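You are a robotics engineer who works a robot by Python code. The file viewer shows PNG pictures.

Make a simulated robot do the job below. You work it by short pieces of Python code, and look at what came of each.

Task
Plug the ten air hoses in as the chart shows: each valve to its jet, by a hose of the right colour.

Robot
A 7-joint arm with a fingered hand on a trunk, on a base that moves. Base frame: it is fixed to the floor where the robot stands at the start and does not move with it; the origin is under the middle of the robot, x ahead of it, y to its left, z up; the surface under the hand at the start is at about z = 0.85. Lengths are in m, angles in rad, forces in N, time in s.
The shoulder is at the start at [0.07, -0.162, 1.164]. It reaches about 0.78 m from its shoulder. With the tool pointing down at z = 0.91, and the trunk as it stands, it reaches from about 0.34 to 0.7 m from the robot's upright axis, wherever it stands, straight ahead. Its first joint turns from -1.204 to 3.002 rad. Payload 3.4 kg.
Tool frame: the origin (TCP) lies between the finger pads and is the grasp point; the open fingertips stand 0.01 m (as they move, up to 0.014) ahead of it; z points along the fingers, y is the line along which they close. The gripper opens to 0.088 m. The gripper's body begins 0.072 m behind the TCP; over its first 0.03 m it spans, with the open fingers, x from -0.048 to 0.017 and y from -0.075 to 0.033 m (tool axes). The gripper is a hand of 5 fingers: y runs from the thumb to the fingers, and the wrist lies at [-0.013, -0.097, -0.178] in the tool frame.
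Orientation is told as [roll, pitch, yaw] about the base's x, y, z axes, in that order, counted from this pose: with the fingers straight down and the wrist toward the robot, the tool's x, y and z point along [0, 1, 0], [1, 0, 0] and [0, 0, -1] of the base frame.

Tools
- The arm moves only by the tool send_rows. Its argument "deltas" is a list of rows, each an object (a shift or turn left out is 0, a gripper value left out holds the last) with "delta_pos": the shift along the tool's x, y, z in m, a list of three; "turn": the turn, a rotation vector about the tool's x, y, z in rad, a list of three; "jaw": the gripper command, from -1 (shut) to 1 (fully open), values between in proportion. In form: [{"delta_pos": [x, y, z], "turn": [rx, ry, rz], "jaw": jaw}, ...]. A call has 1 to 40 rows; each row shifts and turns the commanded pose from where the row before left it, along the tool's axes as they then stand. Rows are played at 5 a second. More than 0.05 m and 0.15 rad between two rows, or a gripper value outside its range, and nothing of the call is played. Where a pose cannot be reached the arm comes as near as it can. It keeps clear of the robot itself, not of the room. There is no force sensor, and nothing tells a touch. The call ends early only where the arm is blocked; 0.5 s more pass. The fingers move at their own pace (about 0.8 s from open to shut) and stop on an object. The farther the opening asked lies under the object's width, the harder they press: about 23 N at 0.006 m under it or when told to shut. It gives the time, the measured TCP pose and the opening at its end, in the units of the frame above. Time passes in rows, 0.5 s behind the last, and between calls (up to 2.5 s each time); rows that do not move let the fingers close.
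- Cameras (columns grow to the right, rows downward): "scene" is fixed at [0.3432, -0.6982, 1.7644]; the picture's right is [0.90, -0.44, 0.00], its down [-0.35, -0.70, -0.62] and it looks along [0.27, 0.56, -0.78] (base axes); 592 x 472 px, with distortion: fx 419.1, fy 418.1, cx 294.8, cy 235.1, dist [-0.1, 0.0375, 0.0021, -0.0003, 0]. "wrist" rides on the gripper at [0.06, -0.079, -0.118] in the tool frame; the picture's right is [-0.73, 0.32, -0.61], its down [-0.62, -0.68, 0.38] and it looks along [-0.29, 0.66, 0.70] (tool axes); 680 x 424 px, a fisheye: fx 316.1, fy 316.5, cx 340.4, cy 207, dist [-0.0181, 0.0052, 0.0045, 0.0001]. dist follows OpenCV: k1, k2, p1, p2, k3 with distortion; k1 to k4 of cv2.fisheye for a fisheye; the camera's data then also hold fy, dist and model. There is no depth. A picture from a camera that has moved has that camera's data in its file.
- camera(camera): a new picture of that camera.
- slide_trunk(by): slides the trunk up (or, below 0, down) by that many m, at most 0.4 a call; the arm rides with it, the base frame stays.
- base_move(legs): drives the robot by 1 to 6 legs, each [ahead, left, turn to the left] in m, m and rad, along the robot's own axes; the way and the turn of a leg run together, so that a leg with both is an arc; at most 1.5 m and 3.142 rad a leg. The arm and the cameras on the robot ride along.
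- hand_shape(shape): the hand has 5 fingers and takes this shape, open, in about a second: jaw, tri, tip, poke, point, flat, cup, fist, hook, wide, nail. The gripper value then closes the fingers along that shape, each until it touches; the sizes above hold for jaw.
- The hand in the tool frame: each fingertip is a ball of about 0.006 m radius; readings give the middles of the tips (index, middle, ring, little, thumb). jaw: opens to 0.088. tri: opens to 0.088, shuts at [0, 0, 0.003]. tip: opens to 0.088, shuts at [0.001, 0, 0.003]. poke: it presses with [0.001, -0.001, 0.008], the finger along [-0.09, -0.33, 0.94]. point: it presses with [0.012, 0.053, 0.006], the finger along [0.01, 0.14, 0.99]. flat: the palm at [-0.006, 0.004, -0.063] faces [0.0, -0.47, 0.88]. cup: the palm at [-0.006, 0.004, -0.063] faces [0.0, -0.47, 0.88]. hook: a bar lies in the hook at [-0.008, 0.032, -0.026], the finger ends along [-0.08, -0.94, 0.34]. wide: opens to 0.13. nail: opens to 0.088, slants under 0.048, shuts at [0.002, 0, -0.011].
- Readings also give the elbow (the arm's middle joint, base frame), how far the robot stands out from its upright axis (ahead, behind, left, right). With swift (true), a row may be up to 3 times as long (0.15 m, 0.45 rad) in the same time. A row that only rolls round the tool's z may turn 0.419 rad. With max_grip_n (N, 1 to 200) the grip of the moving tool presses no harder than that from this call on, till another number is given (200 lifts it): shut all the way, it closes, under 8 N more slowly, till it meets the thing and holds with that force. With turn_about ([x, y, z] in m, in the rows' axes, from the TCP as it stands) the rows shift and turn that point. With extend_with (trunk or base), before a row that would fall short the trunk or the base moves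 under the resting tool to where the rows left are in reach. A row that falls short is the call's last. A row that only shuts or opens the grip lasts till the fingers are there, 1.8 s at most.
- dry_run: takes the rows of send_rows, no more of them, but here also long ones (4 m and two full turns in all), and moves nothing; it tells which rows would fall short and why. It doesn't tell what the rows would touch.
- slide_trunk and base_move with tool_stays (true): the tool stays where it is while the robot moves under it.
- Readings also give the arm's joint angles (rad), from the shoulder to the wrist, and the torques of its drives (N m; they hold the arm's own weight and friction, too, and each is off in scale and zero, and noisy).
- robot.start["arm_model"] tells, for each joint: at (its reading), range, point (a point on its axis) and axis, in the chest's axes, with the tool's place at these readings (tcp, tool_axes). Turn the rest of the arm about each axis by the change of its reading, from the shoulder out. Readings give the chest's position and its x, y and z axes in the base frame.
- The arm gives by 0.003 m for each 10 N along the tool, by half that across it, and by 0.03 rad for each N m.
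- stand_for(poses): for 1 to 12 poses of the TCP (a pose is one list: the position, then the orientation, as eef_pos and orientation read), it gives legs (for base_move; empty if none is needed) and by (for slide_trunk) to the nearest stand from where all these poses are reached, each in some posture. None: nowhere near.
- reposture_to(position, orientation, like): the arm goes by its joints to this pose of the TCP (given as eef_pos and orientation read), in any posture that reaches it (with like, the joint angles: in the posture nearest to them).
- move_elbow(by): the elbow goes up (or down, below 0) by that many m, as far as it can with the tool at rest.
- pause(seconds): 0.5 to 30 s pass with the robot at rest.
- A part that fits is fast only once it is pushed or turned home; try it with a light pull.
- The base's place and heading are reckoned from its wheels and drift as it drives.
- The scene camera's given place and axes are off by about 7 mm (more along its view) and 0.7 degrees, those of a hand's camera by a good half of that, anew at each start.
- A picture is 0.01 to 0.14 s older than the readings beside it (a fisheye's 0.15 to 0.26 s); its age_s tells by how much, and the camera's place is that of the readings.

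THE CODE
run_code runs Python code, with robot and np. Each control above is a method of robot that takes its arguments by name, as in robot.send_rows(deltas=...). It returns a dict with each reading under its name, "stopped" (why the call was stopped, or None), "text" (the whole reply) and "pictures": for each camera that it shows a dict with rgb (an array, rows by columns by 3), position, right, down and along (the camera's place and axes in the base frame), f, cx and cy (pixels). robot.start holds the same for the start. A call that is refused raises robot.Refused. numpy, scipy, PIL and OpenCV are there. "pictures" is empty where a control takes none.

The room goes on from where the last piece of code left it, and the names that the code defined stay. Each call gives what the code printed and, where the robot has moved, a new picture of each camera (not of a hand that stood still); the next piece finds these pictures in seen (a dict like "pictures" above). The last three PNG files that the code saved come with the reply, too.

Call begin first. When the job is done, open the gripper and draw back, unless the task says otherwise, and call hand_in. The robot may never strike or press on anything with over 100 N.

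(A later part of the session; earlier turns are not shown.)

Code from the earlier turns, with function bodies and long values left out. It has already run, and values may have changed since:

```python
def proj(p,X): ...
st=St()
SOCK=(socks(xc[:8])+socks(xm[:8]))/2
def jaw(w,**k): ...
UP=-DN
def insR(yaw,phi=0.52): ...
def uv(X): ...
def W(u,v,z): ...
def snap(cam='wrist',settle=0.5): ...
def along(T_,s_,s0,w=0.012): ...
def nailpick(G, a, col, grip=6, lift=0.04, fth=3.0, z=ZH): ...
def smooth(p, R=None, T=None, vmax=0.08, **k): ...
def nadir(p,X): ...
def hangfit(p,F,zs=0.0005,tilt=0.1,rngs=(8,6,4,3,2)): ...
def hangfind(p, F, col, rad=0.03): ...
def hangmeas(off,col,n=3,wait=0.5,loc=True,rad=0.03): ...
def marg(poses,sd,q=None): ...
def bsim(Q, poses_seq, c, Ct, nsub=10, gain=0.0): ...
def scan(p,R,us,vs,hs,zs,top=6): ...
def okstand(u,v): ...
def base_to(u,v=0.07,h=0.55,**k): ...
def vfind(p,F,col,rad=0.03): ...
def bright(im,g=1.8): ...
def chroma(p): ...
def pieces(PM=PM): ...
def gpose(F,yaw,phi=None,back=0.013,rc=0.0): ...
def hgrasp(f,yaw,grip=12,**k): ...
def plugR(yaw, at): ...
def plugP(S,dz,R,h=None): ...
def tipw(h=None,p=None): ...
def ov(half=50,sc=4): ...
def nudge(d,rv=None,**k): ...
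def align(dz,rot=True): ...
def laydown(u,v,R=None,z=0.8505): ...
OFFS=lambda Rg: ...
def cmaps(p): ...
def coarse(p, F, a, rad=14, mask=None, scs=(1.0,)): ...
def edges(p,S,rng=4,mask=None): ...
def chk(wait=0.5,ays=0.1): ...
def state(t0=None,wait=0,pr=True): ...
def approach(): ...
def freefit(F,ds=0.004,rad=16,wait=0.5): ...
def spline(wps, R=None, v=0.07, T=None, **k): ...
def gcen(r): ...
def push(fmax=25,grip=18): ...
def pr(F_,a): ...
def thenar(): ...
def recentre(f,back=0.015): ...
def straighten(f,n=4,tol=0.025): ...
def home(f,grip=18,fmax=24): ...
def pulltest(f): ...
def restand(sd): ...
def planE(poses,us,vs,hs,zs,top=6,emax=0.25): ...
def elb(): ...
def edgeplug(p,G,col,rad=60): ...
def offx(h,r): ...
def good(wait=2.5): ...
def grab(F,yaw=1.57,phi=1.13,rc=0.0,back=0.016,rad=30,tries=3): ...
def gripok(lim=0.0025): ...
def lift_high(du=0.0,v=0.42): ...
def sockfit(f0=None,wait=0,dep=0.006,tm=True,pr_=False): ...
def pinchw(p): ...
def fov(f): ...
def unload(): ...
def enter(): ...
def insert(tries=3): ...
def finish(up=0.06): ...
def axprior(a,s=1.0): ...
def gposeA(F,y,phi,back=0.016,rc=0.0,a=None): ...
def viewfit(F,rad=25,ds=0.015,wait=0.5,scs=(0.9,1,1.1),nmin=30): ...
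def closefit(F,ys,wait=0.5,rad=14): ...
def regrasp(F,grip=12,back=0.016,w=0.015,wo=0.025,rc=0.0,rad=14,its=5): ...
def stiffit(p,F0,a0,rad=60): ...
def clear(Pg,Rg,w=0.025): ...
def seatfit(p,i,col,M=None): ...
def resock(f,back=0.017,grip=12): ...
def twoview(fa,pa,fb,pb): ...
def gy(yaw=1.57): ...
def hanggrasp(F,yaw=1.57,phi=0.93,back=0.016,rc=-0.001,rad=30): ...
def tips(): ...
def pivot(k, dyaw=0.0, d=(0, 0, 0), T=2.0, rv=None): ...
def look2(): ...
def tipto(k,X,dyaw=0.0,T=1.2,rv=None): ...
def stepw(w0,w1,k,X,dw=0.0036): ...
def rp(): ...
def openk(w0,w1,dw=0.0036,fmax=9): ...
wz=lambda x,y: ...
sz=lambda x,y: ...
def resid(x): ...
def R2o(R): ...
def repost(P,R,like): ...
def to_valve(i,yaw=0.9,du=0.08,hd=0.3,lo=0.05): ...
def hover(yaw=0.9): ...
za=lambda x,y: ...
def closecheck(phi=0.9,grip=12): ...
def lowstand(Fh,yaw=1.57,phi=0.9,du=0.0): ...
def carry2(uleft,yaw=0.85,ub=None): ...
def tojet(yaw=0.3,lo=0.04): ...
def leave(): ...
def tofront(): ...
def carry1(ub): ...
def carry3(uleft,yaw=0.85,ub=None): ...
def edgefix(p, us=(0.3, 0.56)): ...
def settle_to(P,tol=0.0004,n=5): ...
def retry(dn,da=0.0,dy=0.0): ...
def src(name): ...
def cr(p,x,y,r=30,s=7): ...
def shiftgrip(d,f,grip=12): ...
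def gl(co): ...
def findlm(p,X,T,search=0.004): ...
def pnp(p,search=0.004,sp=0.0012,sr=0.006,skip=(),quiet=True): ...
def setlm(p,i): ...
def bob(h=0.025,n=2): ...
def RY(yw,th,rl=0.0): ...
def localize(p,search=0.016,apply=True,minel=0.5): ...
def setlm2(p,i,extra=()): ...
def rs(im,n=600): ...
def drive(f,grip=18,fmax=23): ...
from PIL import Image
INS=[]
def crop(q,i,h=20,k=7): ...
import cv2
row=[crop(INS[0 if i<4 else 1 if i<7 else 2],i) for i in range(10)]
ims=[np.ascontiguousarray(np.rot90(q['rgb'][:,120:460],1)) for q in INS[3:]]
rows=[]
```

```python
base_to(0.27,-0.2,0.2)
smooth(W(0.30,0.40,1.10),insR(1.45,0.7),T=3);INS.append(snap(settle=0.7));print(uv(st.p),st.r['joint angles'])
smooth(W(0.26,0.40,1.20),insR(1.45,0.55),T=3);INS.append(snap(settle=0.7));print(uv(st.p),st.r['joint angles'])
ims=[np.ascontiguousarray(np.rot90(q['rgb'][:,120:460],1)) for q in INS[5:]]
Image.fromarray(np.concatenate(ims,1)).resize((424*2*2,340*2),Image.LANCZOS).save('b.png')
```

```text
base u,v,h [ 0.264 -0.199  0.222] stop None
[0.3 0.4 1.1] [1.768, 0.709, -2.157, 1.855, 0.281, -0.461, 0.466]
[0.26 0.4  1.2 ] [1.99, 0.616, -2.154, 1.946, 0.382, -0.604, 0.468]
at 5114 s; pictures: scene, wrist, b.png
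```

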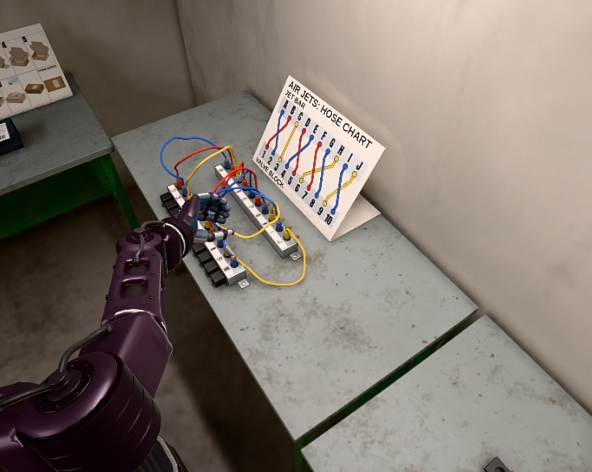

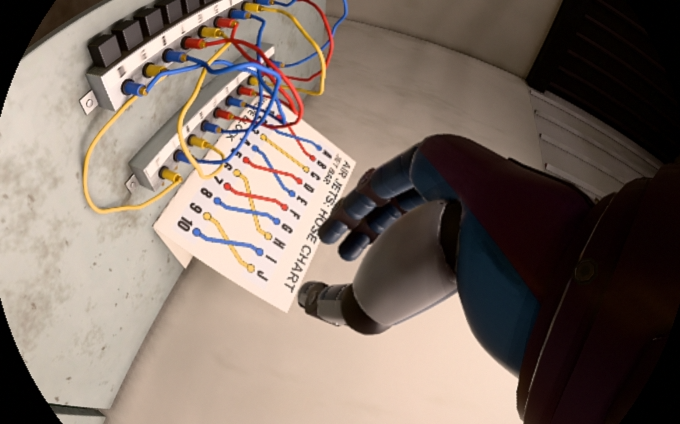

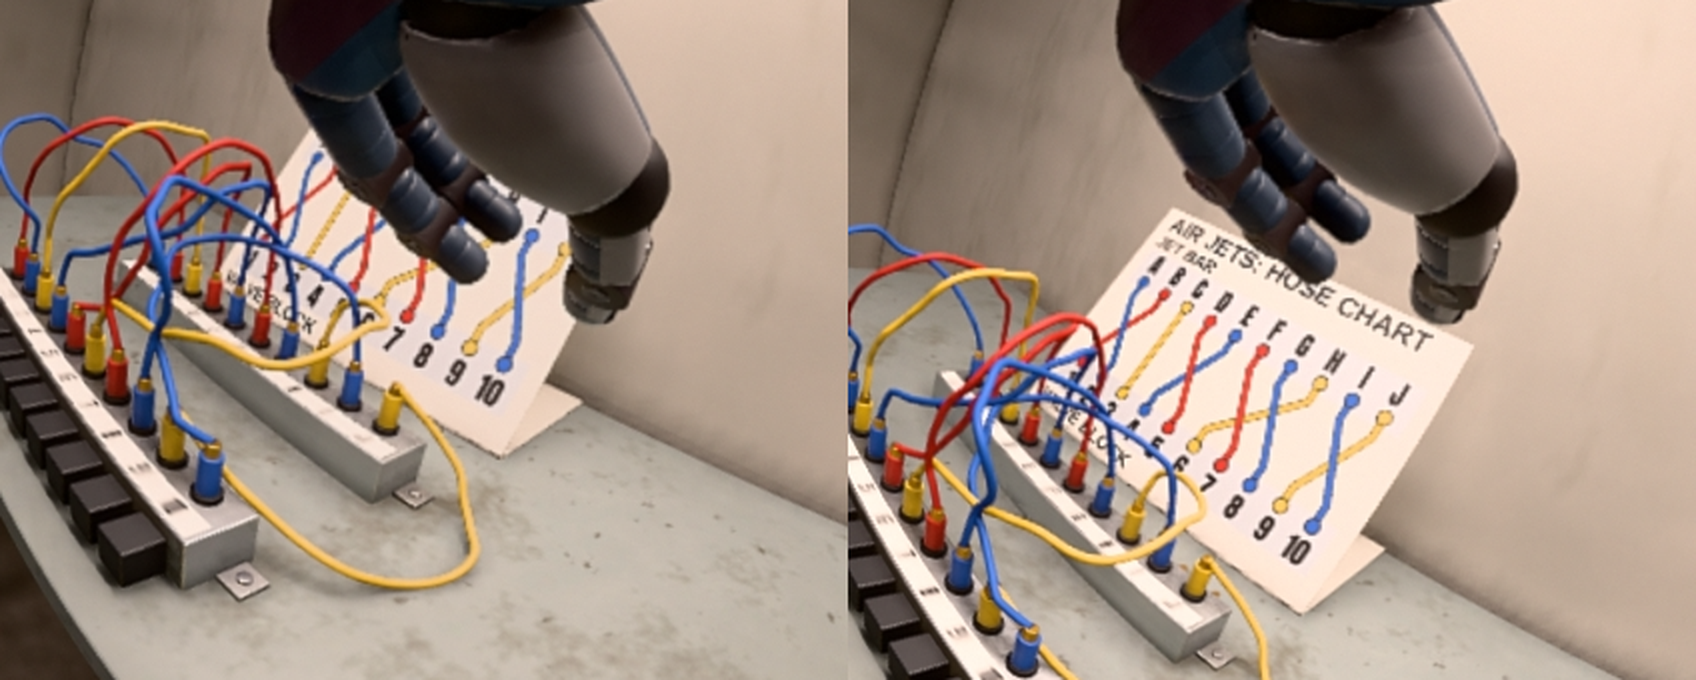

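```python
smooth(W(0.28,0.24,1.12),insR(1.2,0.9),T=3)
jaw(0.088)
base_to(0.26,-0.36,0.2)
st.r=robot.pause(seconds=5);print(st.r['text'][:600])
ps=snap('scene',0)
a=robot.start['pictures']['scene']['rgb']
Image.fromarray(np.concatenate([a,ps['rgb']],1)).resize((1776,708),Image.LANCZOS).save('a.png')
```

```text
base u,v,h [ 0.258 -0.362  0.187] stop None
time_s: 5124.1
eef_pos: [0.1276, -0.2997, 1.1206]
orientation: [-0.672, 0.002, 1.269]
grip_width: 0.0874
shape: jaw
fingertips: [[0.0065, 0.0489, 0.0021], [-0.0087, 0.0495, 0.0034], [-0.0217, 0.0512, 0.0002], [-0.0353, 0.0456, -0.0152], [-0.0011, -0.0505, 0.0018]]
joint angles: [1.862, 0.668, -2.114, 2.459, 0.45, -1.14, 0.829]
joint torques: [11.33, -0.86, 3.02, -0.44, -0.45, -0.18, 0.06]
elbow: [0.0534, -0.5933, 1.3722]
trunk travel left (down, up): [-0.8, 0.14]
robot x, y, heading: [-0.3125, -0.3113, 0.143]
stands out: [0.487, 0.261, 0.261, 0.408]
chest position: [-0.3129, -0.3145, 1.3137]
c
at 5124 s; pictures: scene, wrist, a.png
```

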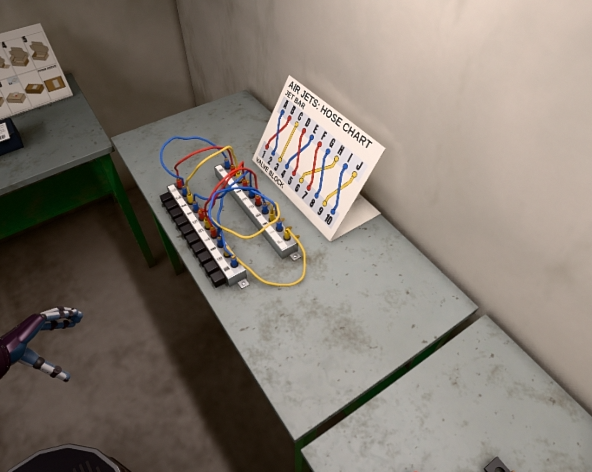

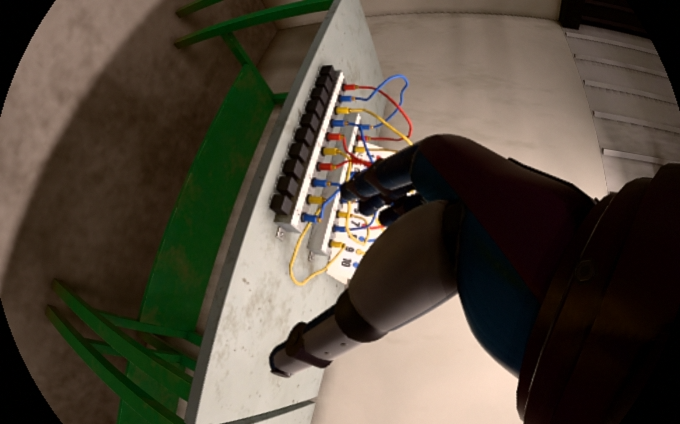

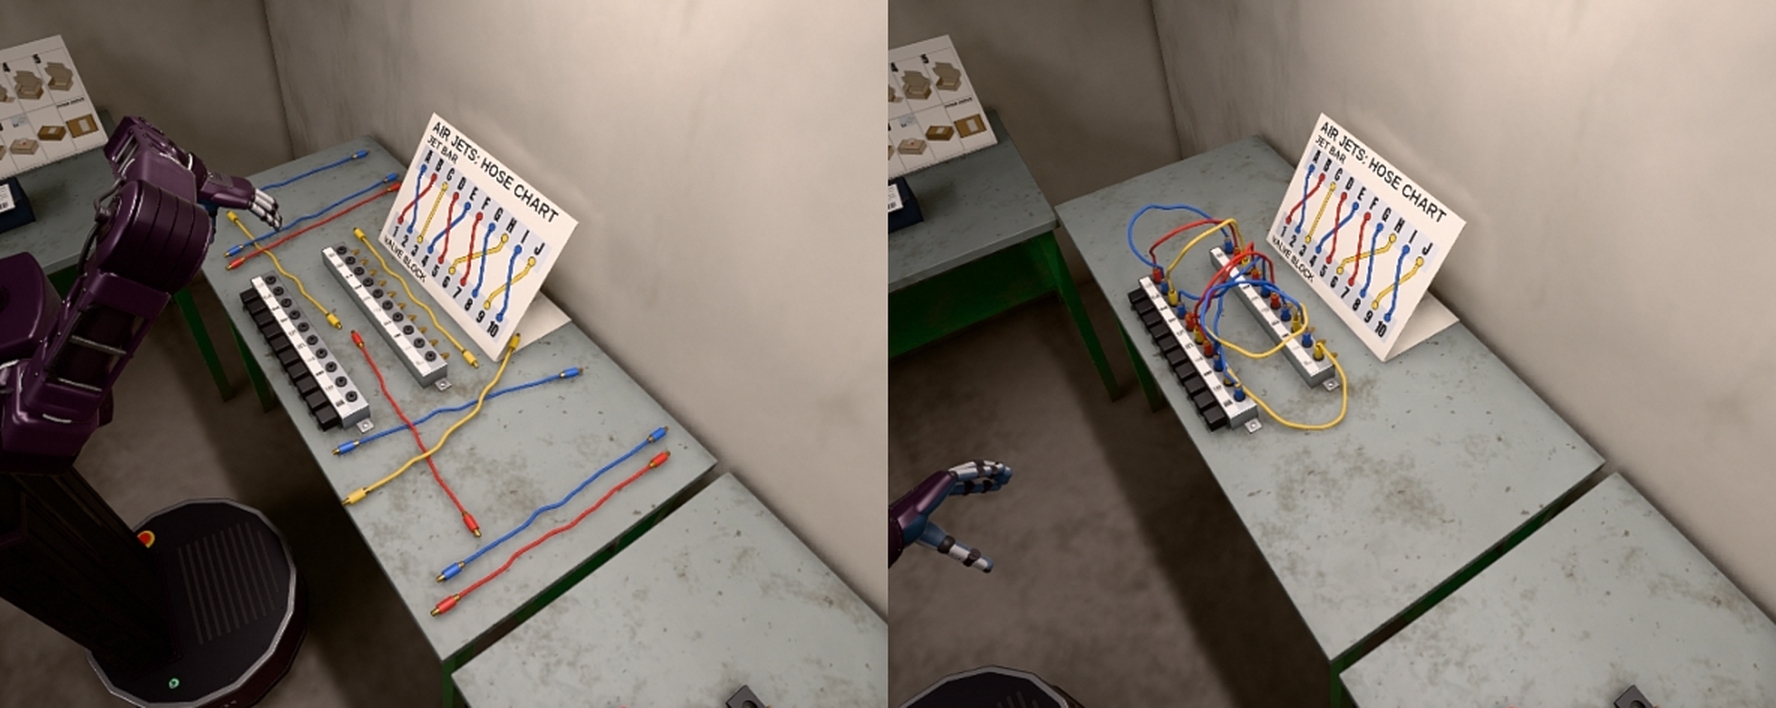

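Request:
hand_in()

```text
Handed in.
```

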